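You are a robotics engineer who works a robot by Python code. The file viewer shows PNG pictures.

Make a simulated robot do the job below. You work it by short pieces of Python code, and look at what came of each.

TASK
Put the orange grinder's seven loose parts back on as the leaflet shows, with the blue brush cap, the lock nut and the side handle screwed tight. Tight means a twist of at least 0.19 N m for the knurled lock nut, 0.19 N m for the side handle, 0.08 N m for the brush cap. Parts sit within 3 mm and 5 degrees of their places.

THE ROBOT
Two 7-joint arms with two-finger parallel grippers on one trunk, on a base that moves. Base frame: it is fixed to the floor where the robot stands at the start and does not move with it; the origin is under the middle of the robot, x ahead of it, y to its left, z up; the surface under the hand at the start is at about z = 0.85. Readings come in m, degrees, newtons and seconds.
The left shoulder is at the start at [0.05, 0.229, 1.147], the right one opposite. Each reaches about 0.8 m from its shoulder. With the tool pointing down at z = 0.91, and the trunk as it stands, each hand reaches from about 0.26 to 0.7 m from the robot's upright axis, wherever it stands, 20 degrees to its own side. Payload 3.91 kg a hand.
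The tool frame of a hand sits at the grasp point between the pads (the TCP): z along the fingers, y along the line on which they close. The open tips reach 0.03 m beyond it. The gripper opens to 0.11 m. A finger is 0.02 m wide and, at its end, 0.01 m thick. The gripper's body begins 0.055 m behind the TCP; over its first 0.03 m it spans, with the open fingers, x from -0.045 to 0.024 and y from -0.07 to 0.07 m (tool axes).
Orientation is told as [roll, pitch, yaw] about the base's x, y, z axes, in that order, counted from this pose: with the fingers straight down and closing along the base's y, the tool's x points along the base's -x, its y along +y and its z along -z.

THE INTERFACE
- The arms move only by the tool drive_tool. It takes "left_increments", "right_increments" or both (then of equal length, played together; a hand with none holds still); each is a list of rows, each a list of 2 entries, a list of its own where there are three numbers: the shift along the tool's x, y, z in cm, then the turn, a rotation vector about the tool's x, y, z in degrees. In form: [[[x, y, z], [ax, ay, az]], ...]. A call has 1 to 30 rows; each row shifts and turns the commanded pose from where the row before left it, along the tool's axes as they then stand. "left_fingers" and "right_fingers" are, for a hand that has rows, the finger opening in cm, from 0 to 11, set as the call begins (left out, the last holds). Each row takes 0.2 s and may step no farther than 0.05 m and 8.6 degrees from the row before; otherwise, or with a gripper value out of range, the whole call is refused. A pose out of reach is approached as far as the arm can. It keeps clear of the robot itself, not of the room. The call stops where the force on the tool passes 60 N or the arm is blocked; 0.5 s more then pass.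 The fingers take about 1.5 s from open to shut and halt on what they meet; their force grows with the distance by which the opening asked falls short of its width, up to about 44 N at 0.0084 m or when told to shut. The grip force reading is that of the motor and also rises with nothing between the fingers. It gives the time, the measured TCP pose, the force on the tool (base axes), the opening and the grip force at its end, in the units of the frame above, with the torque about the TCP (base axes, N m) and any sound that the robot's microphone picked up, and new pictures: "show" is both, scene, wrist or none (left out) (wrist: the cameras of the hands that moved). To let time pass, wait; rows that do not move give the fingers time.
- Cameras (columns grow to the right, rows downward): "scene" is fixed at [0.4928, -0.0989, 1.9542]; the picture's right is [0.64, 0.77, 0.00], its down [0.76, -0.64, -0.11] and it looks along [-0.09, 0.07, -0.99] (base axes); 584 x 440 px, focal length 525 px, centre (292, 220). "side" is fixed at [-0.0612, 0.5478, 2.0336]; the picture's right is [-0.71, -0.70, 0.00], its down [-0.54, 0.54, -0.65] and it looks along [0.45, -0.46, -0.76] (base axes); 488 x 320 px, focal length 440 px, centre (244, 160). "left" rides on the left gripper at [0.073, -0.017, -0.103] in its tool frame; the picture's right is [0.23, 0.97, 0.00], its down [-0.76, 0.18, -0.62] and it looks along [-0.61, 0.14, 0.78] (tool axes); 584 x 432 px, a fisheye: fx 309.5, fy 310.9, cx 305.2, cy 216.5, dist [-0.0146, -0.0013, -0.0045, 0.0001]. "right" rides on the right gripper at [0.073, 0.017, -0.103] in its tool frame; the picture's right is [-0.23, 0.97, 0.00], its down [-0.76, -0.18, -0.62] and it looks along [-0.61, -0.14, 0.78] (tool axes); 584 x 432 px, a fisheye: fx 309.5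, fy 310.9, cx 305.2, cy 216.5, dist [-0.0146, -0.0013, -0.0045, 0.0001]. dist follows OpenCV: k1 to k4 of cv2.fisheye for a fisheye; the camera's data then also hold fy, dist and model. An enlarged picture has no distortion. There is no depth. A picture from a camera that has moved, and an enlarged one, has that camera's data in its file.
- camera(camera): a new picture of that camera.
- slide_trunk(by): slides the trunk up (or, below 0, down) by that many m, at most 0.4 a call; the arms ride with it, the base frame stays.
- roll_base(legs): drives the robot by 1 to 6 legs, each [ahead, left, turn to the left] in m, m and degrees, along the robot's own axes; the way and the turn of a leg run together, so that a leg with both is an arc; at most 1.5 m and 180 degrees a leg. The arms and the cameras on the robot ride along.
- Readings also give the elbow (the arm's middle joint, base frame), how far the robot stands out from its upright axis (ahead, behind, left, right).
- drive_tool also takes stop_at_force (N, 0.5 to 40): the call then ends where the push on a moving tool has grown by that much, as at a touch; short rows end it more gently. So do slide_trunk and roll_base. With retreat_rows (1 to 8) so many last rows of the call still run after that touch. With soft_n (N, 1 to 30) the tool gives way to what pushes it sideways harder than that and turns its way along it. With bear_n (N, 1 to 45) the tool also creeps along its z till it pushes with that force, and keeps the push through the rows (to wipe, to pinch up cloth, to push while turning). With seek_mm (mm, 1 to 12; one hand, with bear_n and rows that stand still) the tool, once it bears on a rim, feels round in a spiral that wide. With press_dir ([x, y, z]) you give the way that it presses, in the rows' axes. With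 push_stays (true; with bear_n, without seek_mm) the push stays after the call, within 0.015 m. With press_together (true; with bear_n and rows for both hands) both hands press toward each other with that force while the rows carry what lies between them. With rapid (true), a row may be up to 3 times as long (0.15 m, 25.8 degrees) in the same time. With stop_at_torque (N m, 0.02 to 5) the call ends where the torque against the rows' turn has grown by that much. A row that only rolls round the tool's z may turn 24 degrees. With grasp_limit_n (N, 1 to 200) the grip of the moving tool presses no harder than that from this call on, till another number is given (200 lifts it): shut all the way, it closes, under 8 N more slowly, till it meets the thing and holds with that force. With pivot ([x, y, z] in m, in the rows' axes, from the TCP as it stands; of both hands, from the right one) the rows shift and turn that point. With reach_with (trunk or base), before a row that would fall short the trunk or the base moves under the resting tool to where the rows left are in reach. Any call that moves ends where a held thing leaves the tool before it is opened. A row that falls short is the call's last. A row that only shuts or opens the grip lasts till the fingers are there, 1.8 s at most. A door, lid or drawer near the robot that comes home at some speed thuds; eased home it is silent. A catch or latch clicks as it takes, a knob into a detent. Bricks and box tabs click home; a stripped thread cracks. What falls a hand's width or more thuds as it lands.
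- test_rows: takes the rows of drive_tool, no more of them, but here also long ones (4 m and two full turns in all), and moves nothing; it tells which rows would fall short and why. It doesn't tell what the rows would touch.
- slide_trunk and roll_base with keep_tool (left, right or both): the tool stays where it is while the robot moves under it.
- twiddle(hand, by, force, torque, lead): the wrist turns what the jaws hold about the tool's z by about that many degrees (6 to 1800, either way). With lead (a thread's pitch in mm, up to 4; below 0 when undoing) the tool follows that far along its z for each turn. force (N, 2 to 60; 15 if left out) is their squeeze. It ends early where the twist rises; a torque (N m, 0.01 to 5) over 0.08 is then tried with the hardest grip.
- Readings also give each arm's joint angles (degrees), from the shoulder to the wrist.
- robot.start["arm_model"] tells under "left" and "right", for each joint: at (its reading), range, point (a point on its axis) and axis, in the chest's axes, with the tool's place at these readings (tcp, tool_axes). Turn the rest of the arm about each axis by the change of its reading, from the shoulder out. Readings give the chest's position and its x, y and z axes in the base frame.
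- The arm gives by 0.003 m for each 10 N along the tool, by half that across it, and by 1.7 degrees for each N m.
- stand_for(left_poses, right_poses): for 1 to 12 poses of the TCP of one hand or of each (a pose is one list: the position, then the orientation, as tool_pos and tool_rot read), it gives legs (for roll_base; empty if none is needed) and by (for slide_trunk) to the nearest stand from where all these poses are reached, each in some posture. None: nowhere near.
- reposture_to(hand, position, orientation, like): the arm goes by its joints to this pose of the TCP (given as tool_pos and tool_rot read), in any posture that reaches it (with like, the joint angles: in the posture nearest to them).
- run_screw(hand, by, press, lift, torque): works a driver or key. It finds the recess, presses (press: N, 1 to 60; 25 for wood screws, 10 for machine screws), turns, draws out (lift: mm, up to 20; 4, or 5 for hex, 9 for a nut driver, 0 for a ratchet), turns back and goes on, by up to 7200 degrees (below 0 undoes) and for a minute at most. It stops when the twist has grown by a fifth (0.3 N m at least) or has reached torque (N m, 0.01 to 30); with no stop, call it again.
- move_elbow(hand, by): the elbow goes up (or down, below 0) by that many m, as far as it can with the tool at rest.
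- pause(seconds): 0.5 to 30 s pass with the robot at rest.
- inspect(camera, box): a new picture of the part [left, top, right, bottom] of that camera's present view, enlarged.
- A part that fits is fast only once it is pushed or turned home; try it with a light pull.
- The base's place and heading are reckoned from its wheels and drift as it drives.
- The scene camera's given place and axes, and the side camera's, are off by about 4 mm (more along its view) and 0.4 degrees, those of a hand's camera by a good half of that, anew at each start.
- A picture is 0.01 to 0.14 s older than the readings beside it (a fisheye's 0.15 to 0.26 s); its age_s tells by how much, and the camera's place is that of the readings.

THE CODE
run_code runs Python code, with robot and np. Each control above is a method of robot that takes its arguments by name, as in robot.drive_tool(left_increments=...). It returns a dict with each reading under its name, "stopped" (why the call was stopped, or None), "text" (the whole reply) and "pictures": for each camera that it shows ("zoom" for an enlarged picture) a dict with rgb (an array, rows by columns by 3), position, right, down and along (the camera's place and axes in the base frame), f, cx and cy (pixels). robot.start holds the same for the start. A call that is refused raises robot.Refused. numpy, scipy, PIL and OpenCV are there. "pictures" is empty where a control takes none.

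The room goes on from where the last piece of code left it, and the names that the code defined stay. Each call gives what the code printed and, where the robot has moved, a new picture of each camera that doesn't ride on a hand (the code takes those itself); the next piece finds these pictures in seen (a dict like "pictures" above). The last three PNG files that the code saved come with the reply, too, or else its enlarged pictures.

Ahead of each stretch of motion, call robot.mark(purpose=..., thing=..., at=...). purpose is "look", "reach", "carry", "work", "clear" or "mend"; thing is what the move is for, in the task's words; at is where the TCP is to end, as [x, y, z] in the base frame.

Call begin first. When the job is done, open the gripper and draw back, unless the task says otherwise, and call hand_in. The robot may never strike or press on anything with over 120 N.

Request:
begin()

```text
The code runs in /workdir/runs/start0.
time_s: 0.0
left_tool_pos: [0.41, 0.0727, 1.1739]
left_tool_rot: [0.0, -0.1, 0.1]
left_wrist_force: [-1.0, 0.7, -0.1]
left_wrist_torque: [0.01, 0.0, 0.0]
left_gripper_width: 0.1102
left_grip_force: 0.0
left_joint angles: [112.3, 24.5, -78.5, 93.1, -67.5, 108.6, -105.4]
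left_elbow: [0.3201, 0.3392, 1.2606]
right_tool_pos: [0.3903, -0.2797, 1.1994]
right_tool_rot: [-0.1, 0.0, -0.1]
right_wrist_force: [-0.5, 1.2, -1.0]
right_wrist_torque: [0.0, 0.02, -0.01]
right_gripper_width: 0.11
right_grip_force: 0.1
right_joint angles: [-17.2, 136.1, 37.2, 100.5, -44.9, 92.1, -146.2]
right_elbow: [0.135, -0.4358, 1.3656]
trunk travel left (down, up): [-0.367, 0.136]
robot x, y, heading: [-0.0002, -0.0011, -0.1]
stands out: [0.455, 0.295, 0.404, 0.51]
chest position: [0.0003, 0.0001, 1.1469]
chest axes: [[1.0, 0.0, 0.0], [0.0, 1.0, 0.0], [0.0, 0.0, 1.0]]
at 0 s; pictures: scene, side
```

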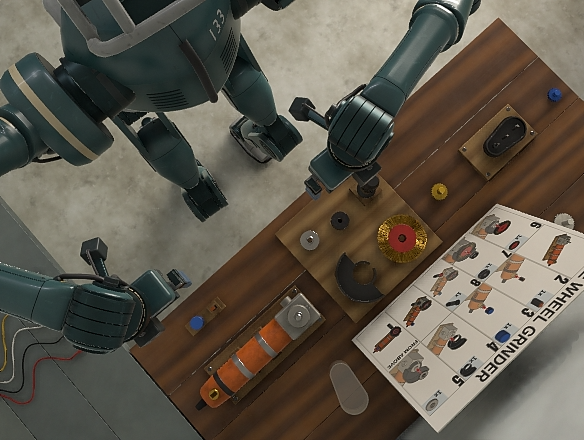

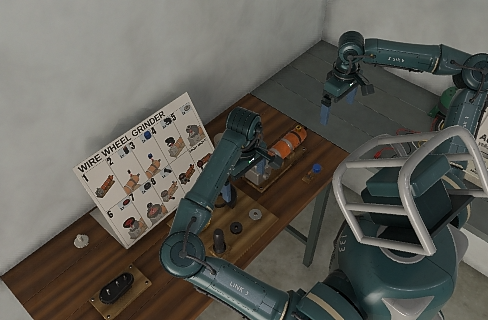

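```python
from PIL import Image
import cv2
print(robot.start.keys())
print(robot.start['arm_model'])
def save(p,name,rot=None):
    im=Image.fromarray(p['rgb'] if isinstance(p,dict) else p)
    if rot: im=im.rotate(rot,expand=True,resample=Image.BICUBIC)
    im.save(name)
r=robot.inspect(camera='scene',box=[345,195,584,440])
z=r['pictures']['zoom'];print({k:v for k,v in z.items() if k!='rgb'},z['rgb'].shape)
save(z,'a.png',rot=130)
r=robot.inspect(camera='side',box=[65,85,225,255])
z=r['pictures']['zoom'];save(z,'b.png');print(r['text'])
```

```text
dict_keys(['stopped', 'text', 'time_s', 'left_tool_pos', 'left_tool_rot', 'left_wrist_force', 'left_wrist_torque', 'left_gripper_width', 'left_grip_force', 'left_joint angles', 'left_elbow', 'right_tool_pos', 'right_tool_rot', 'right_wrist_force', 'right_wrist_torque', 'right_gripper_width', 'right_grip_force', 'right_joint angles', 'right_elbow', 'trunk travel left (down, up)', 'robot x, y, heading', 'stands out', 'chest position', 'chest axes', 'pictures', 'arm_model'])
{'left': {'at': [112.29, 24.47, -78.5, 93.12, -67.49, 108.58, -105.43], 'range': [[-66.0, 170.0], [-23.0, 147.0], [-147.0, 147.0], [2.0, 144.0], [-164.0, 164.0], [-115.0, 115.0], [-172.0, 172.0]], 'point': [[0.05, 0.1646, 0.0], [0.05, 0.229, 0.0], [0.1283, 0.2675, 0.0321], [0.3171, 0.3396, 0.1138], [0.3586, 0.2592, 0.1517], [0.4103, 0.0729, 0.2168], [0.4103, 0.0729, 0.1618]], 'axis': [[0.0, -1.0, 0.0], [-0.3793, 0.0, 0.9253], [-0.8422, -0.4142, -0.3452], [0.4481, -0.1814, -0.8754], [-0.2537, 0.9132, -0.3191], [0.9635, 0.2677, 0.0003], [-0.0004, 0.0003, 1.0]], 'slides': [False, False, False, False, False, False, False], 'tcp': [0.4104, 0.0729, 0.0268], 'tool_axes': [[-1.0, -0.0017, -0.0004], [-0.0017, 1.0, -0.0003], [0.0004, -0.0003, -1.0]]}, 'right': {'at':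 [-17.17, 136.13, 37.23, 100.55, -44.94, 92.1, -146.22], 'range': [[-66.0, 170.0], [-23.0, 147.0], [-147.0, 147.0], [2.0, 144.0], [-164.0, 164.0], [-115.0, 115.0], [-172.0, 172.0]], 'point': [[0.05, -0.1646, 0.0], [0.05, -0.229, 0.0], [0.0698, -0.2934, 0.0641], [0.1337, -0.4351, 0.2168], [0.2208, -0.3938, 0.2345], [0.3903, -0.2805, 0.242], [0.3903, -0.2805, 0.187]], 'axis': [[0.0, -1.0, 0.0], [-0.9554, 0.0, 0.2952], [0.2128, -0.693, 0.6888], [-0.4151, 0.5741, 0.7058], [0.8306, 0.5556, 0.0366], [-0.556, 0.8312, -0.0001], [0.0001, -0.0001, -1.0]], 'slides': [False, False, False, False, False, False, False], 'tcp': [0.3903, -0.2805, 0.052], 'tool_axes': [[-1.0, 0.0, -0.0001], [0.0, 1.0, -0.0001], [0.0001, -0.0001, -1.0]]}}
{'position': array([ 0.4928, -0.0989,  1.9542]), 'right': array([0.6428, 0.766 , 0.    ]), 'down': array([ 0.7611, -0.6387, -0.1131]), 'along': array([-0.0867,  0.0727, -0.9936]), 'f': 942.6, 'cx': 59.6, 'cy': 44.9, 'age_s': 0.086} (440, 584, 3)
1.88 times; it has an f, cx and cy of its own
at 0 s; pictures: a.png, b.png
```

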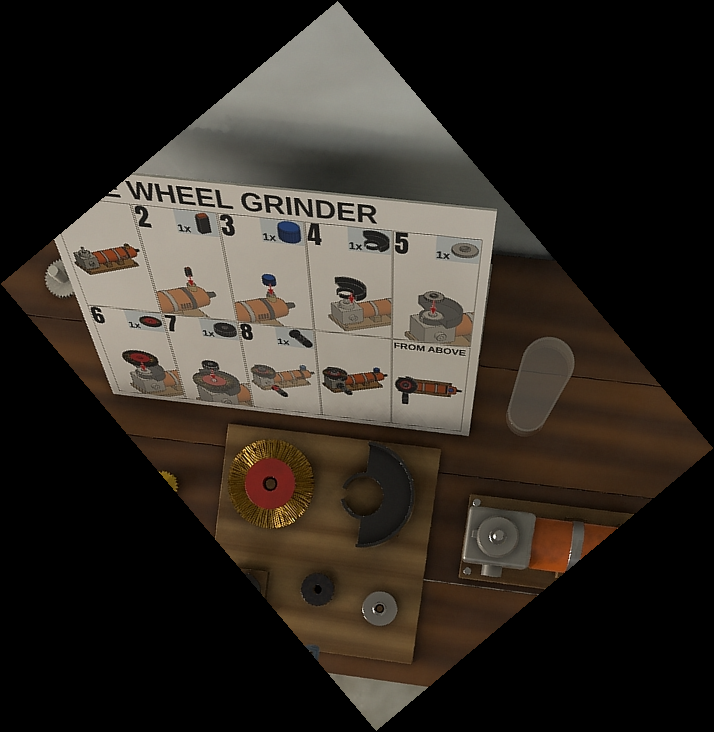

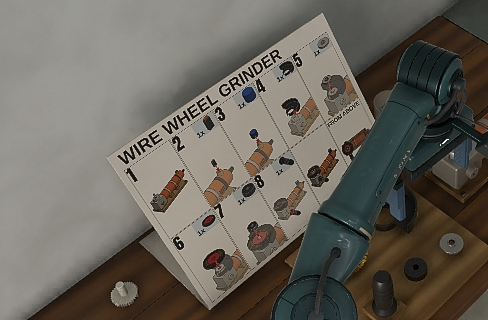

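```python
def zoom(cam,box):
    return robot.inspect(camera=cam,box=[int(b) for b in box])['pictures']['zoom']
def ray(p,u,v):
    if 'dist' in p and p.get('dist') is not None:
        K=np.array([[p['f'],0,p['cx']],[0,p.get('fy',p['f']),p['cy']],[0,0,1.]])
        q=cv2.fisheye.undistortPoints(np.array([[[u,v]]],float),K,np.array(p['dist'],float))[0,0]
    else:
        q=((u-p['cx'])/p['f'],(v-p['cy'])/p.get('fy',p['f']))
    d=np.array(p['right'])*q[0]+np.array(p['down'])*q[1]+np.array(p['along'])
    return np.array(p['position'],float),d/np.linalg.norm(d)
def onz(p,u,v,z):
    o,d=ray(p,u,v); return o+d*(z-o[2])/d[2]
def proj(p,X):
    X=np.asarray(X,float); D=X-np.array(p['position'])
    a=D@np.array(p['right']);b=D@np.array(p['down']);c=D@np.array(p['along'])
    if 'dist' in p and p.get('dist') is not None:
        r=np.hypot(a,b);th=np.arctan2(r,c);k=p['dist']
        td=th*(1+k[0]*th**2+k[1]*th**4+k[2]*th**6+k[3]*th**8)
        s=td/np.maximum(r,1e-12)
        return np.stack([p['cx']+p['f']*a*s,p['cy']+p.get('fy',p['f'])*b*s],-1)
    return np.stack([p['cx']+p['f']*a/c,p['cy']+p.get('fy',p['f'])*b/c],-1)
def tri(*obs):
    A=np.zeros((3,3));b=np.zeros(3);rs=[]
    for p,u,v in obs:
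        o,d=ray(p,u,v);M=np.eye(3)-np.outer(d,d);A+=M;b+=M@o;rs.append((M,o))
    X=np.linalg.solve(A,b)
    return X,[float(np.linalg.norm(M@(X-o))) for M,o in rs]
def warp(p,O,U,V,w,h):
    jj,ii=np.meshgrid(np.arange(w),np.arange(h))
    X=np.array(O)+jj[...,None]*np.array(U)+ii[...,None]*np.array(V)
    uv=proj(p,X).astype(np.float32)
    return cv2.remap(p['rgb'],uv[...,0],uv[...,1],cv2.INTER_CUBIC)
S=robot.start['pictures']
# mosaic at 6x
def mosaic(cam,box,s=6):
    P=S[cam];H,W=P['rgb'].shape[:2]
    bw,bh=W//s,H//s
    w,h=(box[2]-box[0])*s,(box[3]-box[1])*s
    out=np.zeros((h,w,3),np.uint8)
    for y in range(box[1],box[3],bh-4):
        for x in range(box[0],box[2],bw-4):
            x0=min(x,W-bw);y0=min(y,H-bh)
            z=zoom(cam,[x0,y0,x0+bw,y0+bh])
            jj,ii=np.meshgrid(np.arange(w),np.arange(h))
            u=((box[0]+jj/s-P['cx'])/P['f']*z['f']+z['cx']).astype(np.float32)
            v=((box[1]+ii/s-P['cy'])/P['f']*z['f']+z['cy']).astype(np.float32)
            m=(u>=1)&(u<W-2)&(v>=1)&(v<H-2)
            out[m]=cv2.remap(z['rgb'],u,v,cv2.INTER_CUBIC)[m]
    Q=dict(P);Q['rgb']=out;Q['f']=P['f']*s;Q['cx']=(P['cx']-box[0])*s;Q['cy']=(P['cy']-box[1])*s
    return Q
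M=mosaic('scene',[150,140,584,440])
src=np.float32([[497,204],[352,340],[437,432],[584,236]])
a=Image.fromarray(M['rgb']).crop(((345-150)*6,(195-140)*6,(584-150)*6,300*6)).rotate(136,expand=True,resample=Image.BICUBIC)
a.save('full.png');print(a.size)
```

```text
(2054, 2054)
at 0 s; pictures: none, as the robot has not moved
```

View /workdir/runs/start0/full.png

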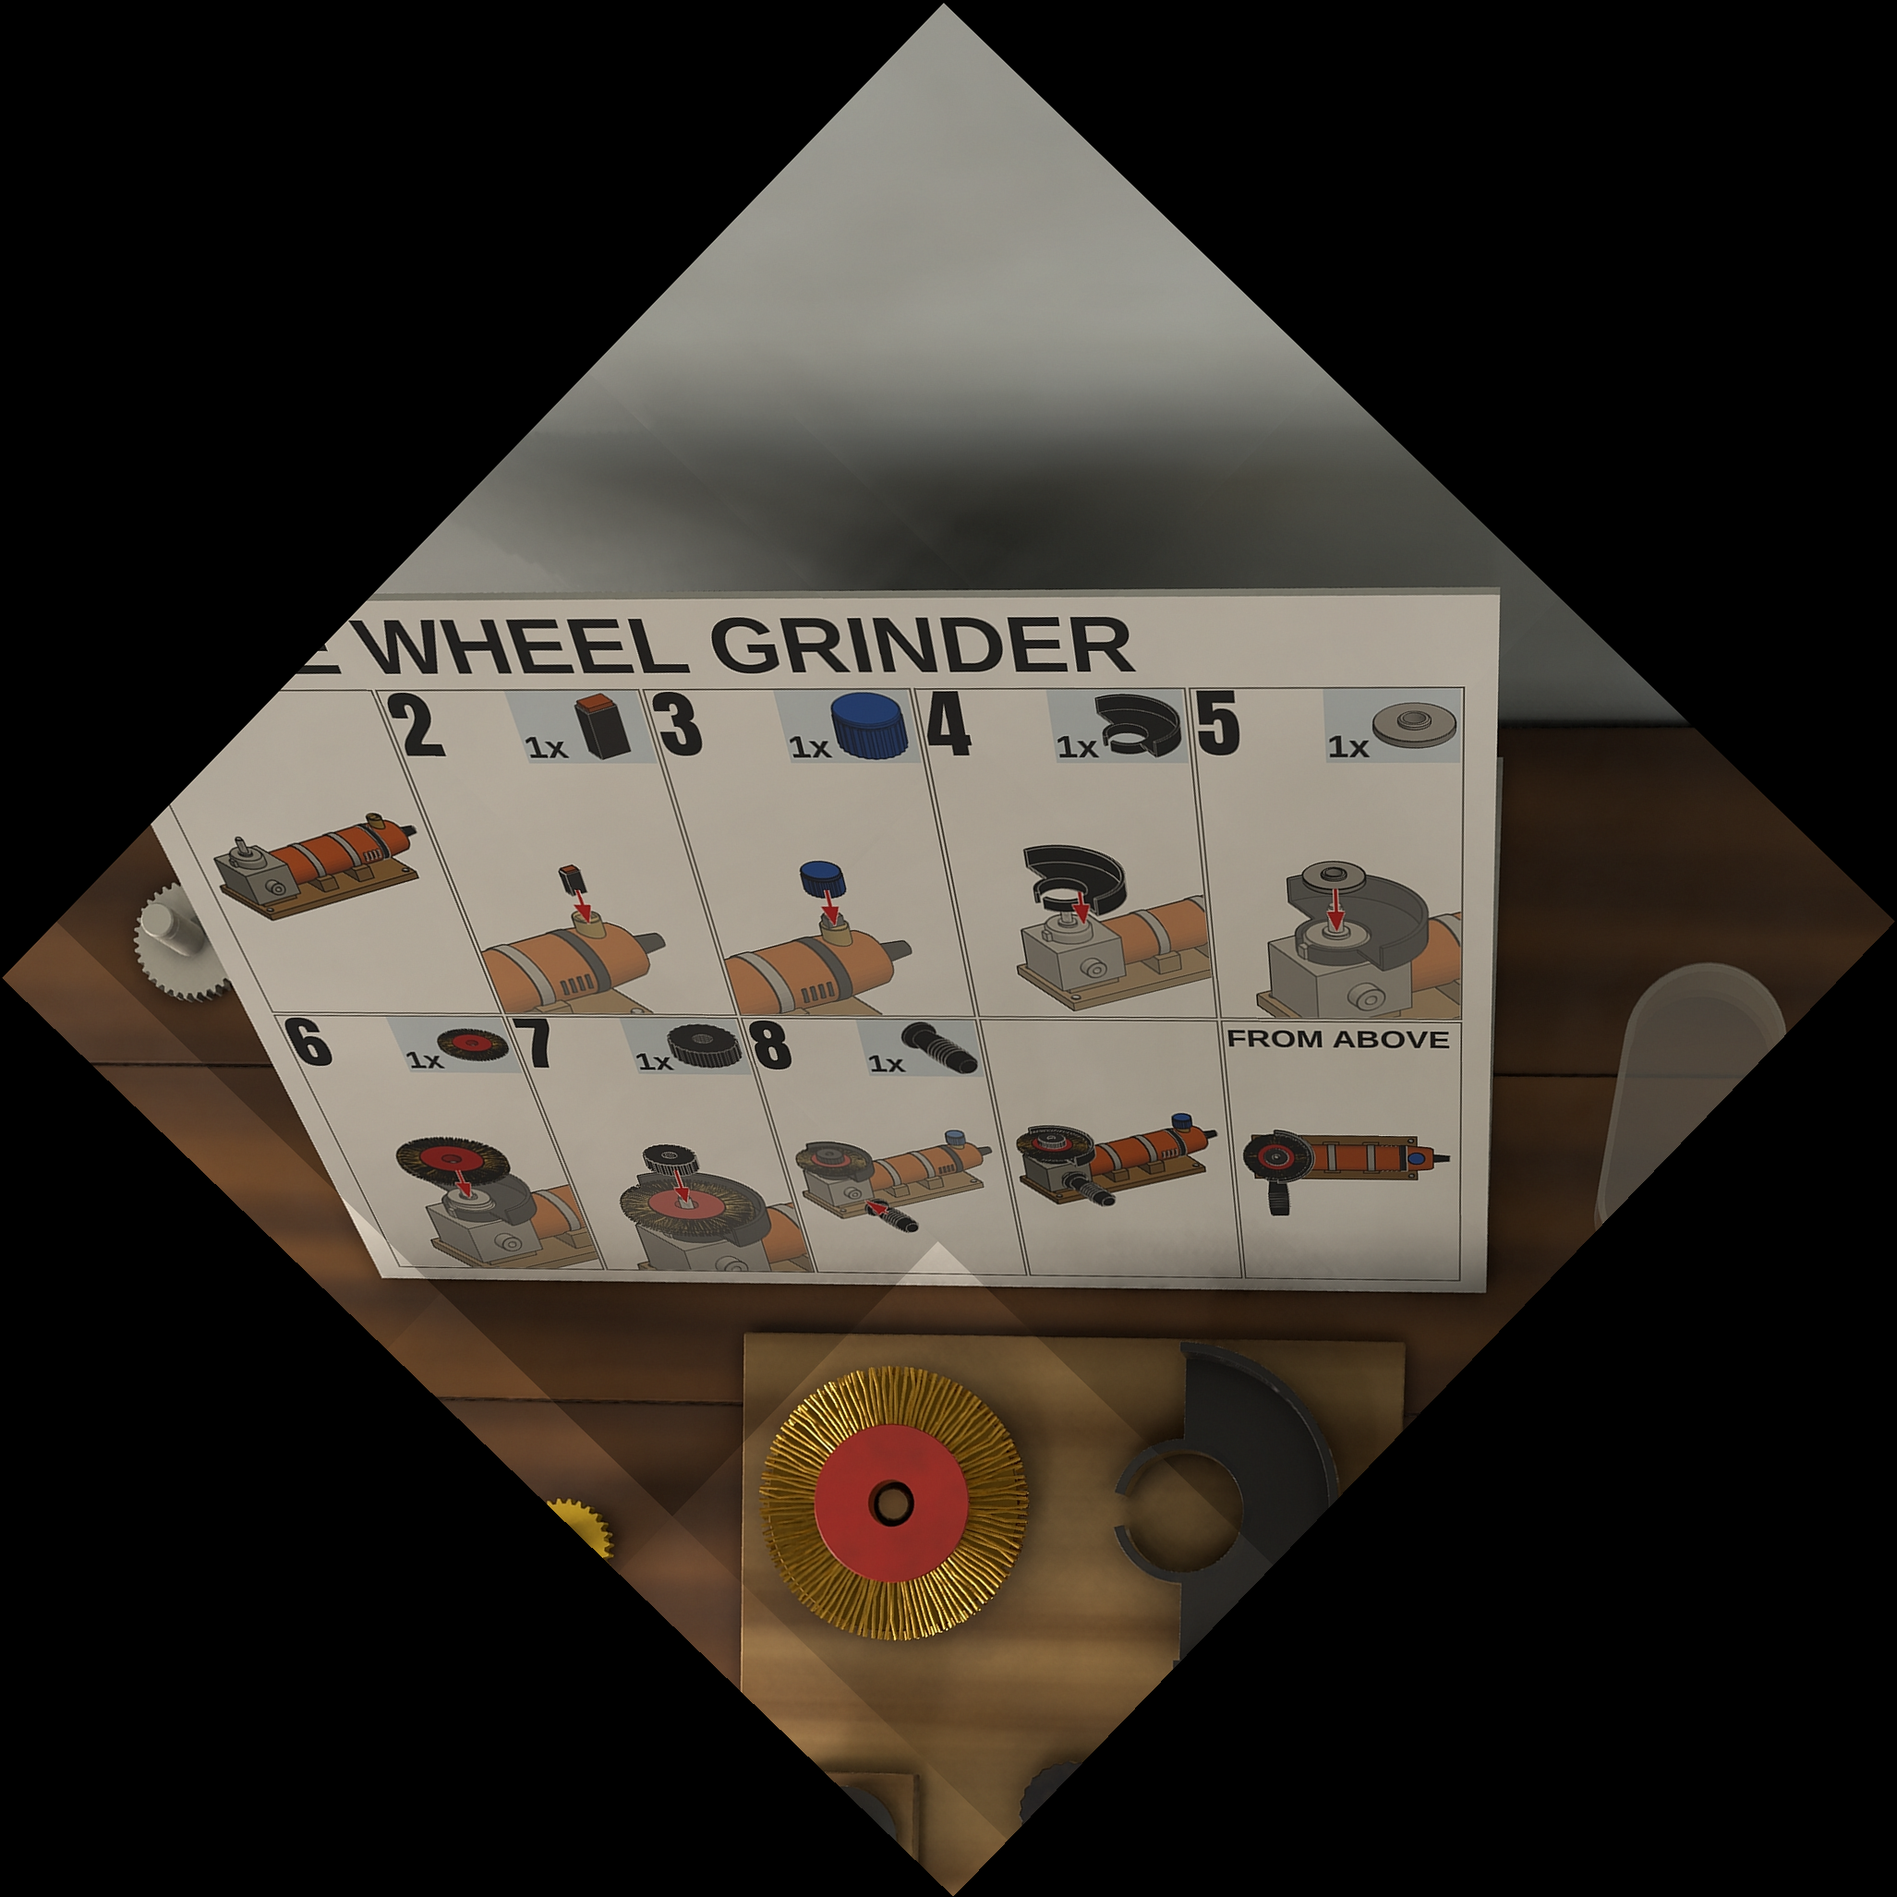

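```python
# top view of the work area: x up, y left
def topview(P,x0,x1,y0,y1,z,res):
    w=int((y1-y0)/res);h=int((x1-x0)/res)
    return warp(P,[x1,y1,z],[0,-res,0],[-res,0,0],w,h)
save(topview(M,0.33,0.66,-0.45,0.18,0.87,0.0004),'top.png')
M2=mosaic('side',[190,110,340,270])
save(M2,'side6.png')
L=robot.camera(camera='left')['pictures']['left'];R=robot.camera(camera='right')['pictures']['right']
save(np.hstack([L['rgb'],R['rgb']]),'w.png')
print({k:v for k,v in L.items() if k!='rgb'})
```

```text
{'position': array([0.3364, 0.0547, 1.2766]), 'right': array([-2.308e-01,  9.730e-01,  2.000e-04]), 'down': array([0.7606, 0.1803, 0.6237]), 'along': array([ 0.6068,  0.1441, -0.7817]), 'f': 309.5, 'cx': 305.2, 'cy': 216.5, 'fy': 310.9, 'dist': array([-0.0146, -0.0013, -0.0045,  0.0001]), 'model': 'fisheye', 'age_s': 0.181}
at 0 s; pictures: top.png, side6.png, w.png
```

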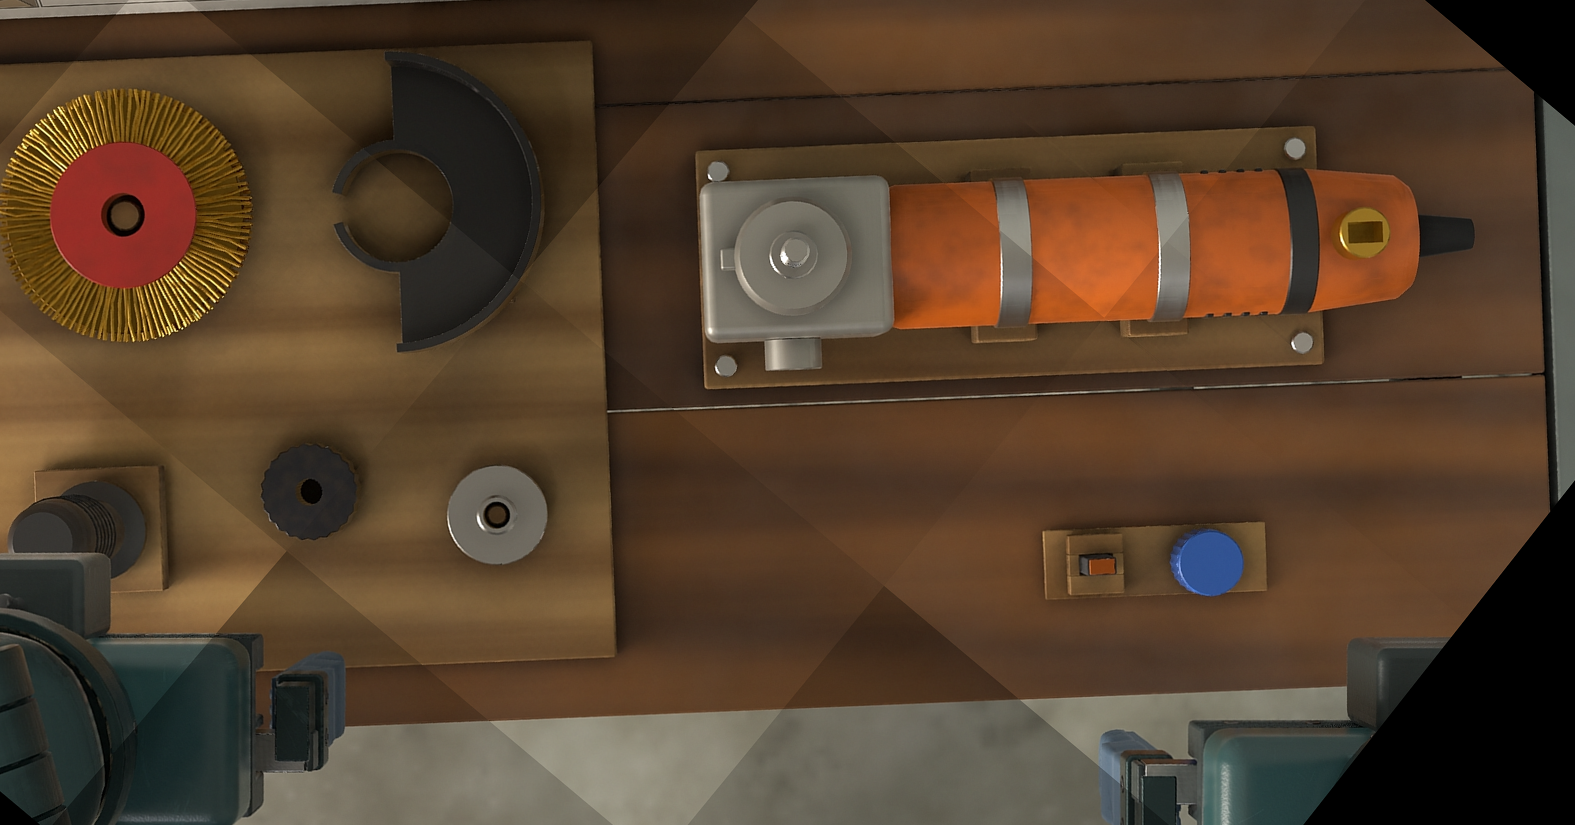

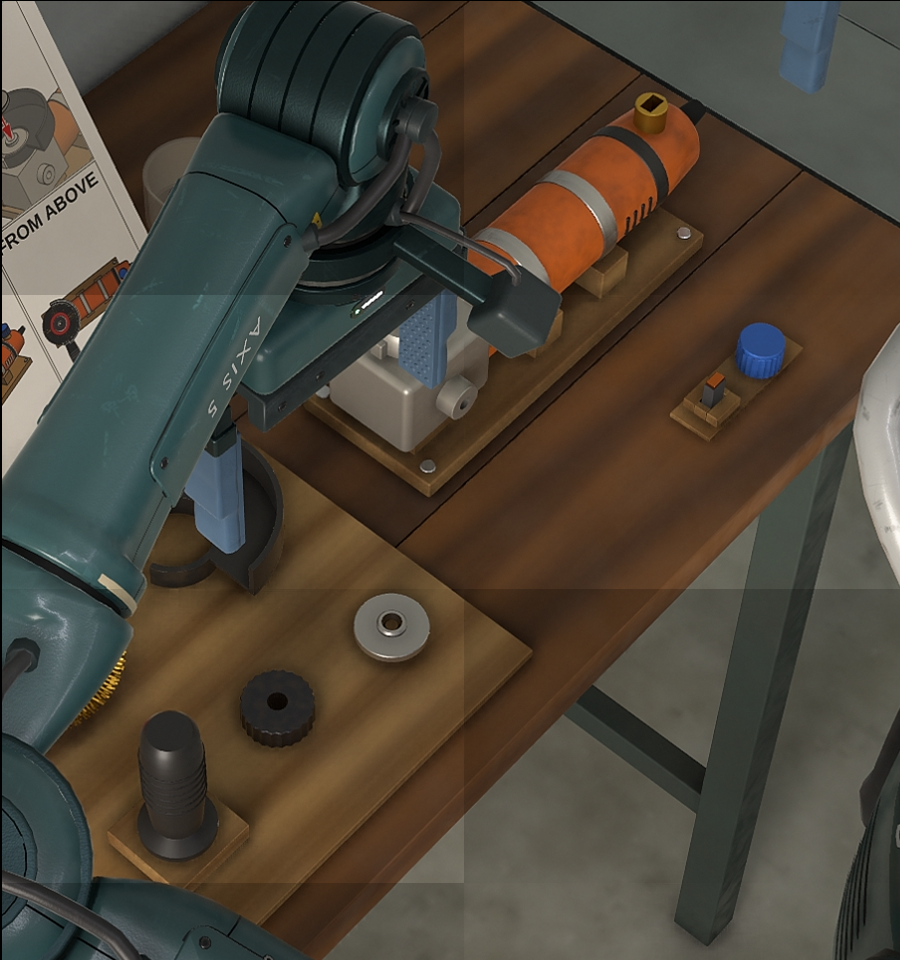

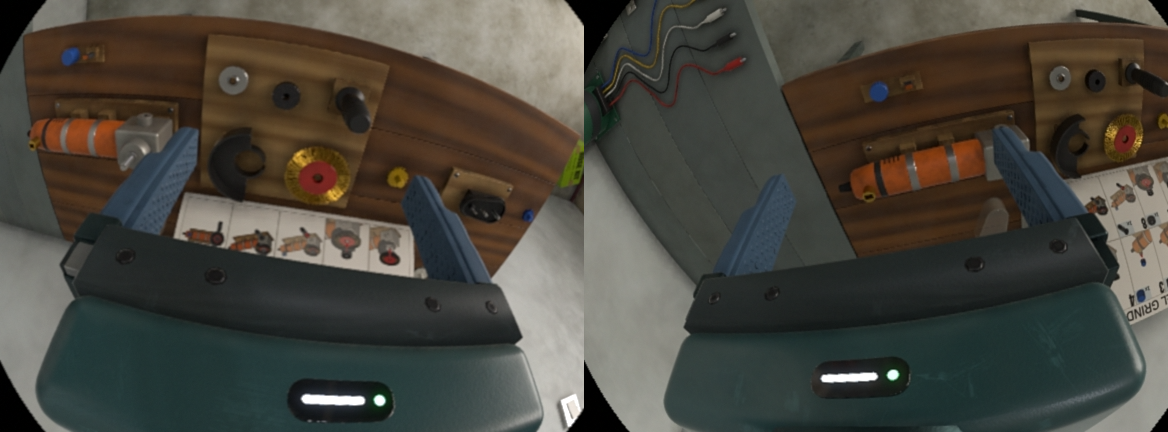

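```python
Z={}
Z['L1']=zoom('left',[200,50,310,130])
Z['L2']=zoom('left',[305,65,405,140])
Z['L3']=zoom('left',[185,120,300,205])
Z['L4']=zoom('left',[270,140,370,215])
Z['L5']=zoom('left',[95,100,195,175])
Z['L6']=zoom('left',[25,30,125,105])
save(np.vstack([np.hstack([Z[k]['rgb'] for k in ['L1','L2','L3']]),np.hstack([Z[k]['rgb'] for k in ['L4','L5','L6']])]),'l.png')
Z['R1']=zoom('right',[260,50,360,125])
Z['R2']=zoom('right',[245,140,345,215])
Z['R3']=zoom('right',[450,45,550,120])
Z['R4']=zoom('right',[460,105,570,187])
save(np.vstack([np.hstack([Z[k]['rgb'] for k in ['R1','R2']]),np.hstack([Z[k]['rgb'] for k in ['R3','R4']])]),'r.png')
print({k:v for k,v in Z['R1'].items() if k!='rgb'})
```

```text
{'position': array([ 0.3164, -0.2627,  1.3011]), 'right': array([2.280e-01, 9.737e-01, 2.000e-04]), 'down': array([ 0.7602, -0.1782,  0.6248]), 'along': array([ 0.6084, -0.1423, -0.7808]), 'f': 1605.8, 'cx': 263.1, 'cy': 1020.7, 'age_s': 0.175}
at 0 s; pictures: l.png, r.png
```

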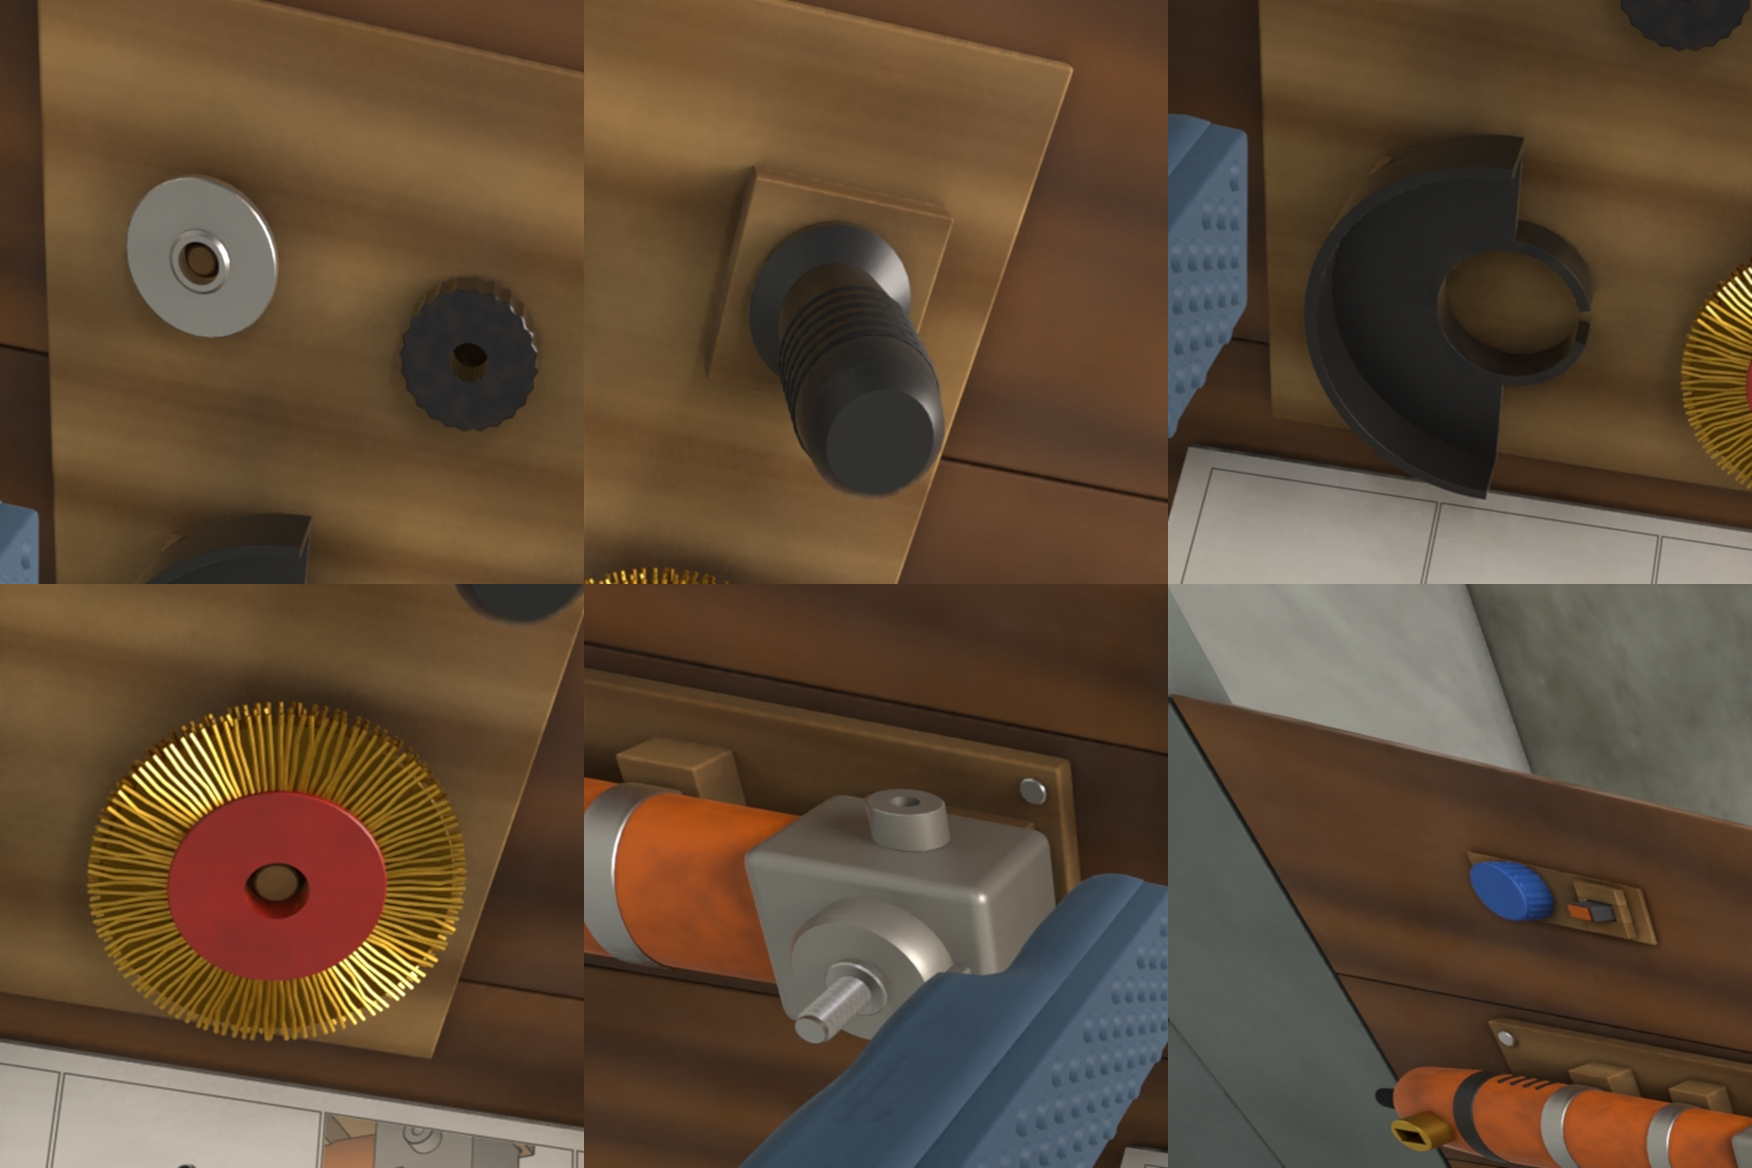

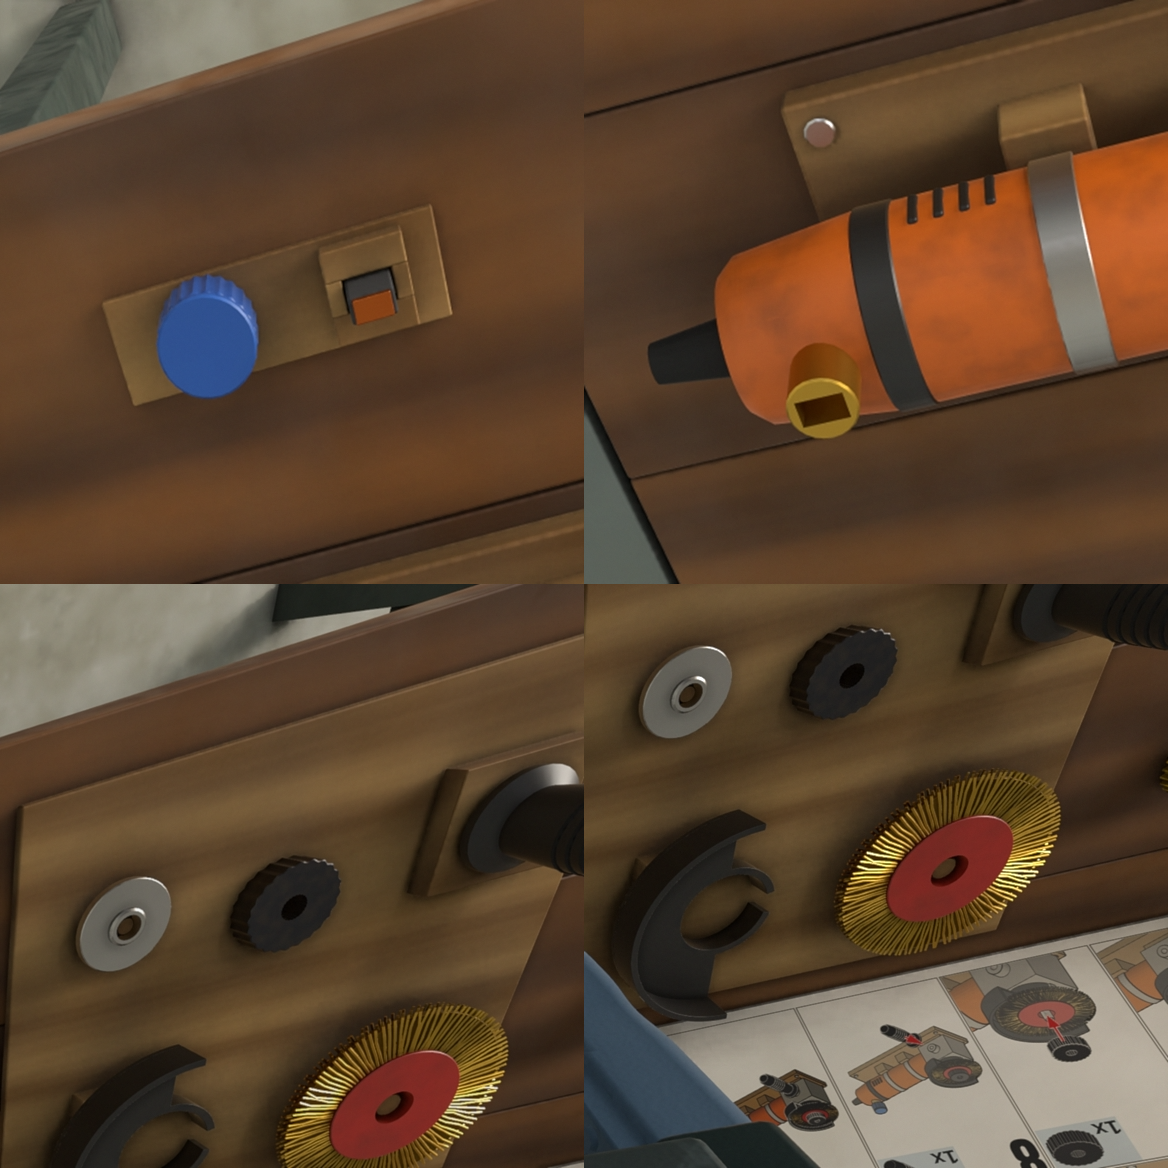

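```python
from scipy.spatial.transform import Rotation as Rot
from scipy.optimize import least_squares
def tag(p,c): p['cam']=c; return p
tag(M,'scene');tag(M2,'side')
for k in Z: tag(Z[k],'left' if k[0]=='L' else 'right')
def zoom(cam,box):
    return tag(robot.inspect(camera=cam,box=[int(round(b)) for b in box])['pictures']['zoom'],cam)
def T(u,v):
    q=proj(M,[0.66-v*0.0004,0.18-u*0.0004,0.87]); return (M,q[0],q[1])
OBS={
'brush':[T(1102,566.5),(M2,715,380),(Z['L6'],411,327),(Z['R1'],373,307)],
'cap':[T(1211,563),(M2,761.5,341),(Z['L6'],331,307),(Z['R1'],208,346)],
'holder':[T(1365.5,232),(M2,651.5,104),(Z['L6'],243,552),(Z['R2'],239,409)],
'boltNR':[T(1302,342),(M2,684,232),(Z['L6'],338,455),(Z['R2'],236,133)],
'boltNL':[T(726,365.5),(M2,428,465),(Z['L5'],449,208)],
'flange':[T(497,515),(M2,392,621),(Z['L1'],200,262),(Z['R3'],128,342)],
'nut':[T(308,491),(M2,276.5,701),(Z['L1'],469,361),(Z['R3'],294,323)],
'wheel':[T(122.5,215),(Z['L4'],277,306),(Z['R4'],366,286)],
'boardNR':[T(616,656),(M2,532,652),(Z['R3'],22,222)],
'spindle':[T(795,250),(Z['L5'],226,445)],
'boss':[T(793.5,369),(M2,461,403),(Z['L5'],321,218)],
'handle':[(M2,168,731),(Z['L2'],296,439)],
'guardN':[T(397,351),(Z['L3'],353,168),(Z['R4'],182,242)],
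'guardF':[T(386,52),(Z['L3'],319,498),(Z['R4'],142,431)],
}
CAMS=['scene','side','left','right']
CORR={c:np.zeros(6) for c in CAMS}
def cor(p,C=None):
    c=(C or CORR)[p['cam']]
    A=np.array([p['right'],p['down'],p['along']],float).T
    U,_,Vt=np.linalg.svd(A);A=U@Vt
    q=dict(p);q['position']=np.array(p['position'])+A@c[:3]
    B=A@Rot.from_rotvec(c[3:]).as_matrix()
    q['right'],q['down'],q['along']=B.T
    return q
PT={}
EXTRA=[]
def BA(verbose=True):
    names=[n for n in OBS if len(OBS[n])>1]
    x0=np.concatenate([np.concatenate([CORR[c] for c in CAMS])]+[tri(*[(cor(p),u,v) for p,u,v in OBS[n]])[0] for n in names])
    def res(x,detail=False):
        C={c:x[6*i:6*i+6] for i,c in enumerate(CAMS)};r=[];d={}
        for c in CAMS:
            s=1 if c in('scene','side') else .55
            r+=list(C[c][:3]/(np.array([.0025,.0025,.004])*s))+list(C[c][3:]/(np.radians(.28)*s))
        cache={}
        for j,n in enumerate(names):
            X=x[24+3*j:27+3*j];d[n]=[]
            for p,u,v in OBS[n]:
                if id(p) not in cache: cache[id(p)]=cor(p,C)
                q=cache[id(p)]
                dist=(X-q['position'])@q['along']
                e=(proj(q,X)-[u,v])*dist/q['f']
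                sig=np.hypot(1.0*dist/q['f'],0.0002)
                r+=list(e/sig);d[n].append(round(float(np.linalg.norm(e))*1000,2))
        for fn in EXTRA: r+=list(fn(C))
        return d if detail else np.array(r)
    s=least_squares(res,x0,x_scale=0.001)
    cov=np.linalg.inv(s.jac.T@s.jac);sd=np.sqrt(np.diag(cov))
    for i,c in enumerate(CAMS):
        CORR[c]=s.x[6*i:6*i+6]
        if verbose: print(c,(CORR[c][:3]*1000).round(1),np.degrees(CORR[c][3:]).round(2))
    d=res(s.x,True)
    for j,n in enumerate(names):
        PT[n]=s.x[24+3*j:27+3*j]
        if verbose: print(n,PT[n].round(4),'sd',(sd[24+3*j:27+3*j]*1000).round(1),d[n])
BA()
```

```text
scene [ 0.6 -0.5  2.2] [ 0.05 -0.04  0.01]
side [ 0.   0.5 -1.1] [-0.05 -0.15  0.02]
left [-0.6 -0.1  3.7] [ 0.09 -0.05  0.06]
right [-0.2  0.3 -4.1] [-0.04  0.18  0.02]
brush [ 0.432  -0.2597  0.8705] sd [1.5 1.4 2.5] [0.15, 0.16, 0.25, 0.06]
cap [ 0.433  -0.3037  0.8658] sd [1.6 1.5 2.6] [0.27, 0.15, 0.17, 0.19]
holder [ 0.5614 -0.3489  0.9338] sd [1.8 1.6 2.4] [0.22, 0.04, 0.28, 0.08]
boltNR [ 0.522  -0.3425  0.8576] sd [1.8 1.6 2.7] [0.25, 0.46, 0.38, 0.16]
boltNL [ 0.5125 -0.1096  0.8578] sd [1.7 1.3 2.6] [0.04, 0.48, 0.21]
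flange [ 0.4524 -0.0178  0.865 ] sd [1.5 1.3 2.4] [0.12, 0.52, 0.2, 0.42]
nut [0.4619 0.0579 0.8629] sd [1.6 1.3 2.4] [0.54, 0.21, 0.26, 0.13]
wheel [0.5721 0.1299 0.8752] sd [1.8 1.5 2.5] [0.36, 0.24, 0.37]
boardNR [ 0.3942 -0.0649  0.8474] sd [1.5 1.3 2.5] [0.12, 0.24, 0.13]
spindle [ 0.5523 -0.1337  0.9677] sd [1.6 1.2 2.2] [0.28, 0.23]
boss [ 0.5108 -0.1355  0.8924] sd [1.6 1.3 2.4] [0.29, 1.51, 0.35]
handle [0.4461 0.1428 0.9529] sd [1.5 1.4 2.3] [0.2, 0.06]
guardN [0.5182 0.0211 0.8826] sd [1.6 1.3 2.4] [0.82, 0.73, 1.69]
guardF [0.6354 0.0248 0.8843] sd [1.9 1.4 2.5] [0.29, 0.36, 1.24]
at 0 s; pictures: none, as the robot has not moved
```

```python
R0=np.diag([-1.,1,-1])
def RM(rpy): return Rot.from_euler('xyz',rpy,degrees=True).as_matrix()@R0
def RPY(Rm): return Rot.from_matrix(Rm@R0).as_euler('xyz',degrees=True)
ST=dict(robot.start)
def upd(r,show=None):
    for k,v in r.items():
        if k not in('pictures',): ST[k]=v
    if show:
        for h in ([show] if show!='both' else ['left','right']):
            print(h,'t',ST['time_s'],'pos',ST[h+'_tool_pos'],'rot',ST[h+'_tool_rot'],'F',ST[h+'_wrist_force'],'T',ST[h+'_wrist_torque'],'w',ST[h+'_gripper_width'],'g',ST[h+'_grip_force'],'q',ST[h+'_joint angles'])
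        if r.get('stopped'): print('STOPPED',r['stopped'])
        known=tuple(robot.start.keys())
        for l in r['text'].split('\n'):
            if not l.startswith(known): print('  >',l)
    return r
def pose(h): return np.array(ST[h+'_tool_pos'],float),RM(ST[h+'_tool_rot'])
def mkrows(p0,R0_,poses):
    rows=[];p,Rm=p0,R0_
    for q,Q in poses:
        rows.append([list(map(float,Rm.T@(q-p)*100)),list(map(float,np.degrees(Rot.from_matrix(Rm.T@Q).as_rotvec())))]);p,Rm=q,Q
    return rows
def path(start,wps,step=0.04,astep=7.5,blend=0.03,n=None):
    pts=[start]+[(np.array(p,float),RM(r) if np.shape(r)==(3,) else r) for p,r in wps]
    def lerp(a,b,t): return (a[0]+(b[0]-a[0])*t, a[1]@Rot.from_rotvec(Rot.from_matrix(a[1].T@b[1]).as_rotvec()*t).as_matrix())
    D=[pts[0]]
    cur=pts[0]
    for i in range(1,len(pts)):
        if i<len(pts)-1:
            l1=np.linalg.norm(pts[i][0]-pts[i-1][0])+1e-9;l2=np.linalg.norm(pts[i+1][0]-pts[i][0])+1e-9
            a=lerp(pts[i-1],pts[i],1-min(.45,blend/l1));b=lerp(pts[i],pts[i+1],min(.45,blend/l2))
            D+=[lerp(cur,a,t) for t in np.linspace(0,1,21)[1:]]
            D+=[lerp(lerp(a,pts[i],t),lerp(pts[i],b,t),t) for t in np.linspace(0,1,21)[1:]];cur=b
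        else: D+=[lerp(cur,pts[i],t) for t in np.linspace(0,1,21)[1:]]
    c=[0]
    for a,b in zip(D[:-1],D[1:]):
        c.append(c[-1]+max(np.linalg.norm(b[0]-a[0])/step,np.degrees(Rot.from_matrix(a[1].T@b[1]).magnitude())/astep,1e-9))
    c=np.array(c)
    if n is None: n=max(2,int(np.ceil(c[-1]+1.6))) if c[-1]>0.25 else 1
    w=np.ones(n)
    if n>=4: w[0]=.45;w[-2]=.7;w[-1]=.3
    elif n==3: w[0]=.6;w[-1]=.4
    elif n==2: w[-1]=.6
    s=np.cumsum(w)/w.sum()*c[-1];out=[]
    for x in s:
        i=min(np.searchsorted(c,x),len(c)-1);out.append(lerp(D[i-1],D[i],(x-c[i-1])/(c[i]-c[i-1])))
    return out
ZR=[[0,0,0],[0,0,0]]
def go(h,wps,fingers=None,step=0.04,astep=7.5,blend=0.03,n=None,test=False,**kw):
    st=pose(h);rows=mkrows(*st,path(st,wps,step,astep,blend,n))
    if test:
        print(len(rows),robot.test_rows(**{h+'_increments':rows})['text']);return
    a={h+'_increments':rows}
    if fingers is not None:a[h+'_fingers']=fingers
    return upd(robot.drive_tool(**a,**kw),h)
def rows(h,rw,fingers=None,**kw):
    a={h+'_increments':rw}
    if fingers is not None:a[h+'_fingers']=fingers
    return upd(robot.drive_tool(**a,**kw),h)
def shift(h,d,n=1,fingers=None,**kw):
    Rm=pose(h)[1];v=list(map(float,Rm.T@np.array(d,float)*100/n))
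    return rows(h,[[v,[0,0,0]]]*n,fingers,**kw)
YAW=2.35
go('right',[([0.432,-0.26,0.89],[0,0,YAW]),([0.432,-0.26,1.0],[0,0,YAW]),([0.5614,-0.349,1.0],[0,0,YAW]),([0.5614,-0.349,0.96],[0,0,YAW])],test=True)
go('left',[([0.577,-0.03,0.89],[0,0,YAW]),([0.577,-0.03,1.04],[0,0,YAW]),([0.555,-0.19,1.04],[0,0,YAW]),([0.555,-0.19,0.96],[0,0,YAW])],test=True)
go('left',[([0.572,0.13,0.89],[0,0,-90]),([0.572,0.13,1.02],[0,0,-90]),([0.552,-0.133,1.02],[0,0,-90]),([0.552,-0.133,0.96],[0,0,-90])],test=True)
for h in('left','right'):
  for roll in (0,90,180,-90):
    Rm=RM([0,-90,YAW])@Rot.from_euler('z',roll,degrees=True).as_matrix()
    print(h,roll,Rm[:,2].round(2),Rm[:,0].round(2),robot.stand_for(**{h+'_poses':[[0.37,-0.14,0.893]+list(map(float,RPY(Rm))),[0.42,-0.138,0.893]+list(map(float,RPY(Rm)))]})['text'])
a=Image.open('full.png');k=2054/1932
a.crop([int(k*x) for x in (480,680,1500,1320)]).resize((1630,1024),Image.LANCZOS).save('leaf.png')
```

```text
16 every row is in reach
19 left hand would fall short: row 14, 15, 16 (row 14: joint 2 at its end (1 is at the shoulder); short by 0.021 m and 0.0 degrees; no clear posture reaches the last pose from here; it does with the base 0.071 m ahead and -0.071 to the left; it does with the tool turned by [-20.0, -22.0, 0.0] degrees about the base axes; with reach_with the robot looks for a place from which the rows are in reach)
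24 left hand would fall short: row 8, 9, 10, 11, 12, 13, 14, 15, 16, 17, 18, 19, 20, 21, 22 (row 8: joint 7 at its end (1 is at the shoulder); short by 0.013 m and 3.0 degrees; no clear posture reaches the last pose from here; it does with the base 0.1 m ahead and 0.0 to the left; it does with the tool turned by [0.0, -30.0, 0.0] degrees about the base axes; with reach_with the robot looks for a place from which the rows are in reach)
solution.py:74: UserWarning: Gimbal lock detected. Setting third angle to zero since it is not possible to uniquely determine all angles.
left 0 [ 1.    0.04 -0.  ] [-0. -0. -1.] legs: []
by: -0.1
left 90 [ 1.    0.04 -0.  ] [-0.04  1.   -0.  ] legs: []
by: 0.0
left 180 [ 1.    0.04 -0.  ] [0. 0. 1.] legs: []
by: 0.0
left -90 [ 1.    0.04 -0.  ] [ 0.04 -1.   -0.  ] legs: [[-0.075, -0.075, 0.0]]
by: 0.0
right 0 [ 1.    0.04 -0.  ] [-0. -0. -1.] legs: []
by: 0.0
right 90 [ 1.    0.04 -0.  ] [-0.04  1.   -0.  ] legs: [[0.0, 0.075, 0.0]]
by: 0.0
right 180 [ 1.    0.04 -0.  ] [0. 0. 1.] legs: []
by: 0.0
right -90 [ 1.    0.04 -0.  ] [ 0.04 -1.   -0.  ] legs: []
by: 0.0
at 0 s; pictures: scene, side, leaf.png
```

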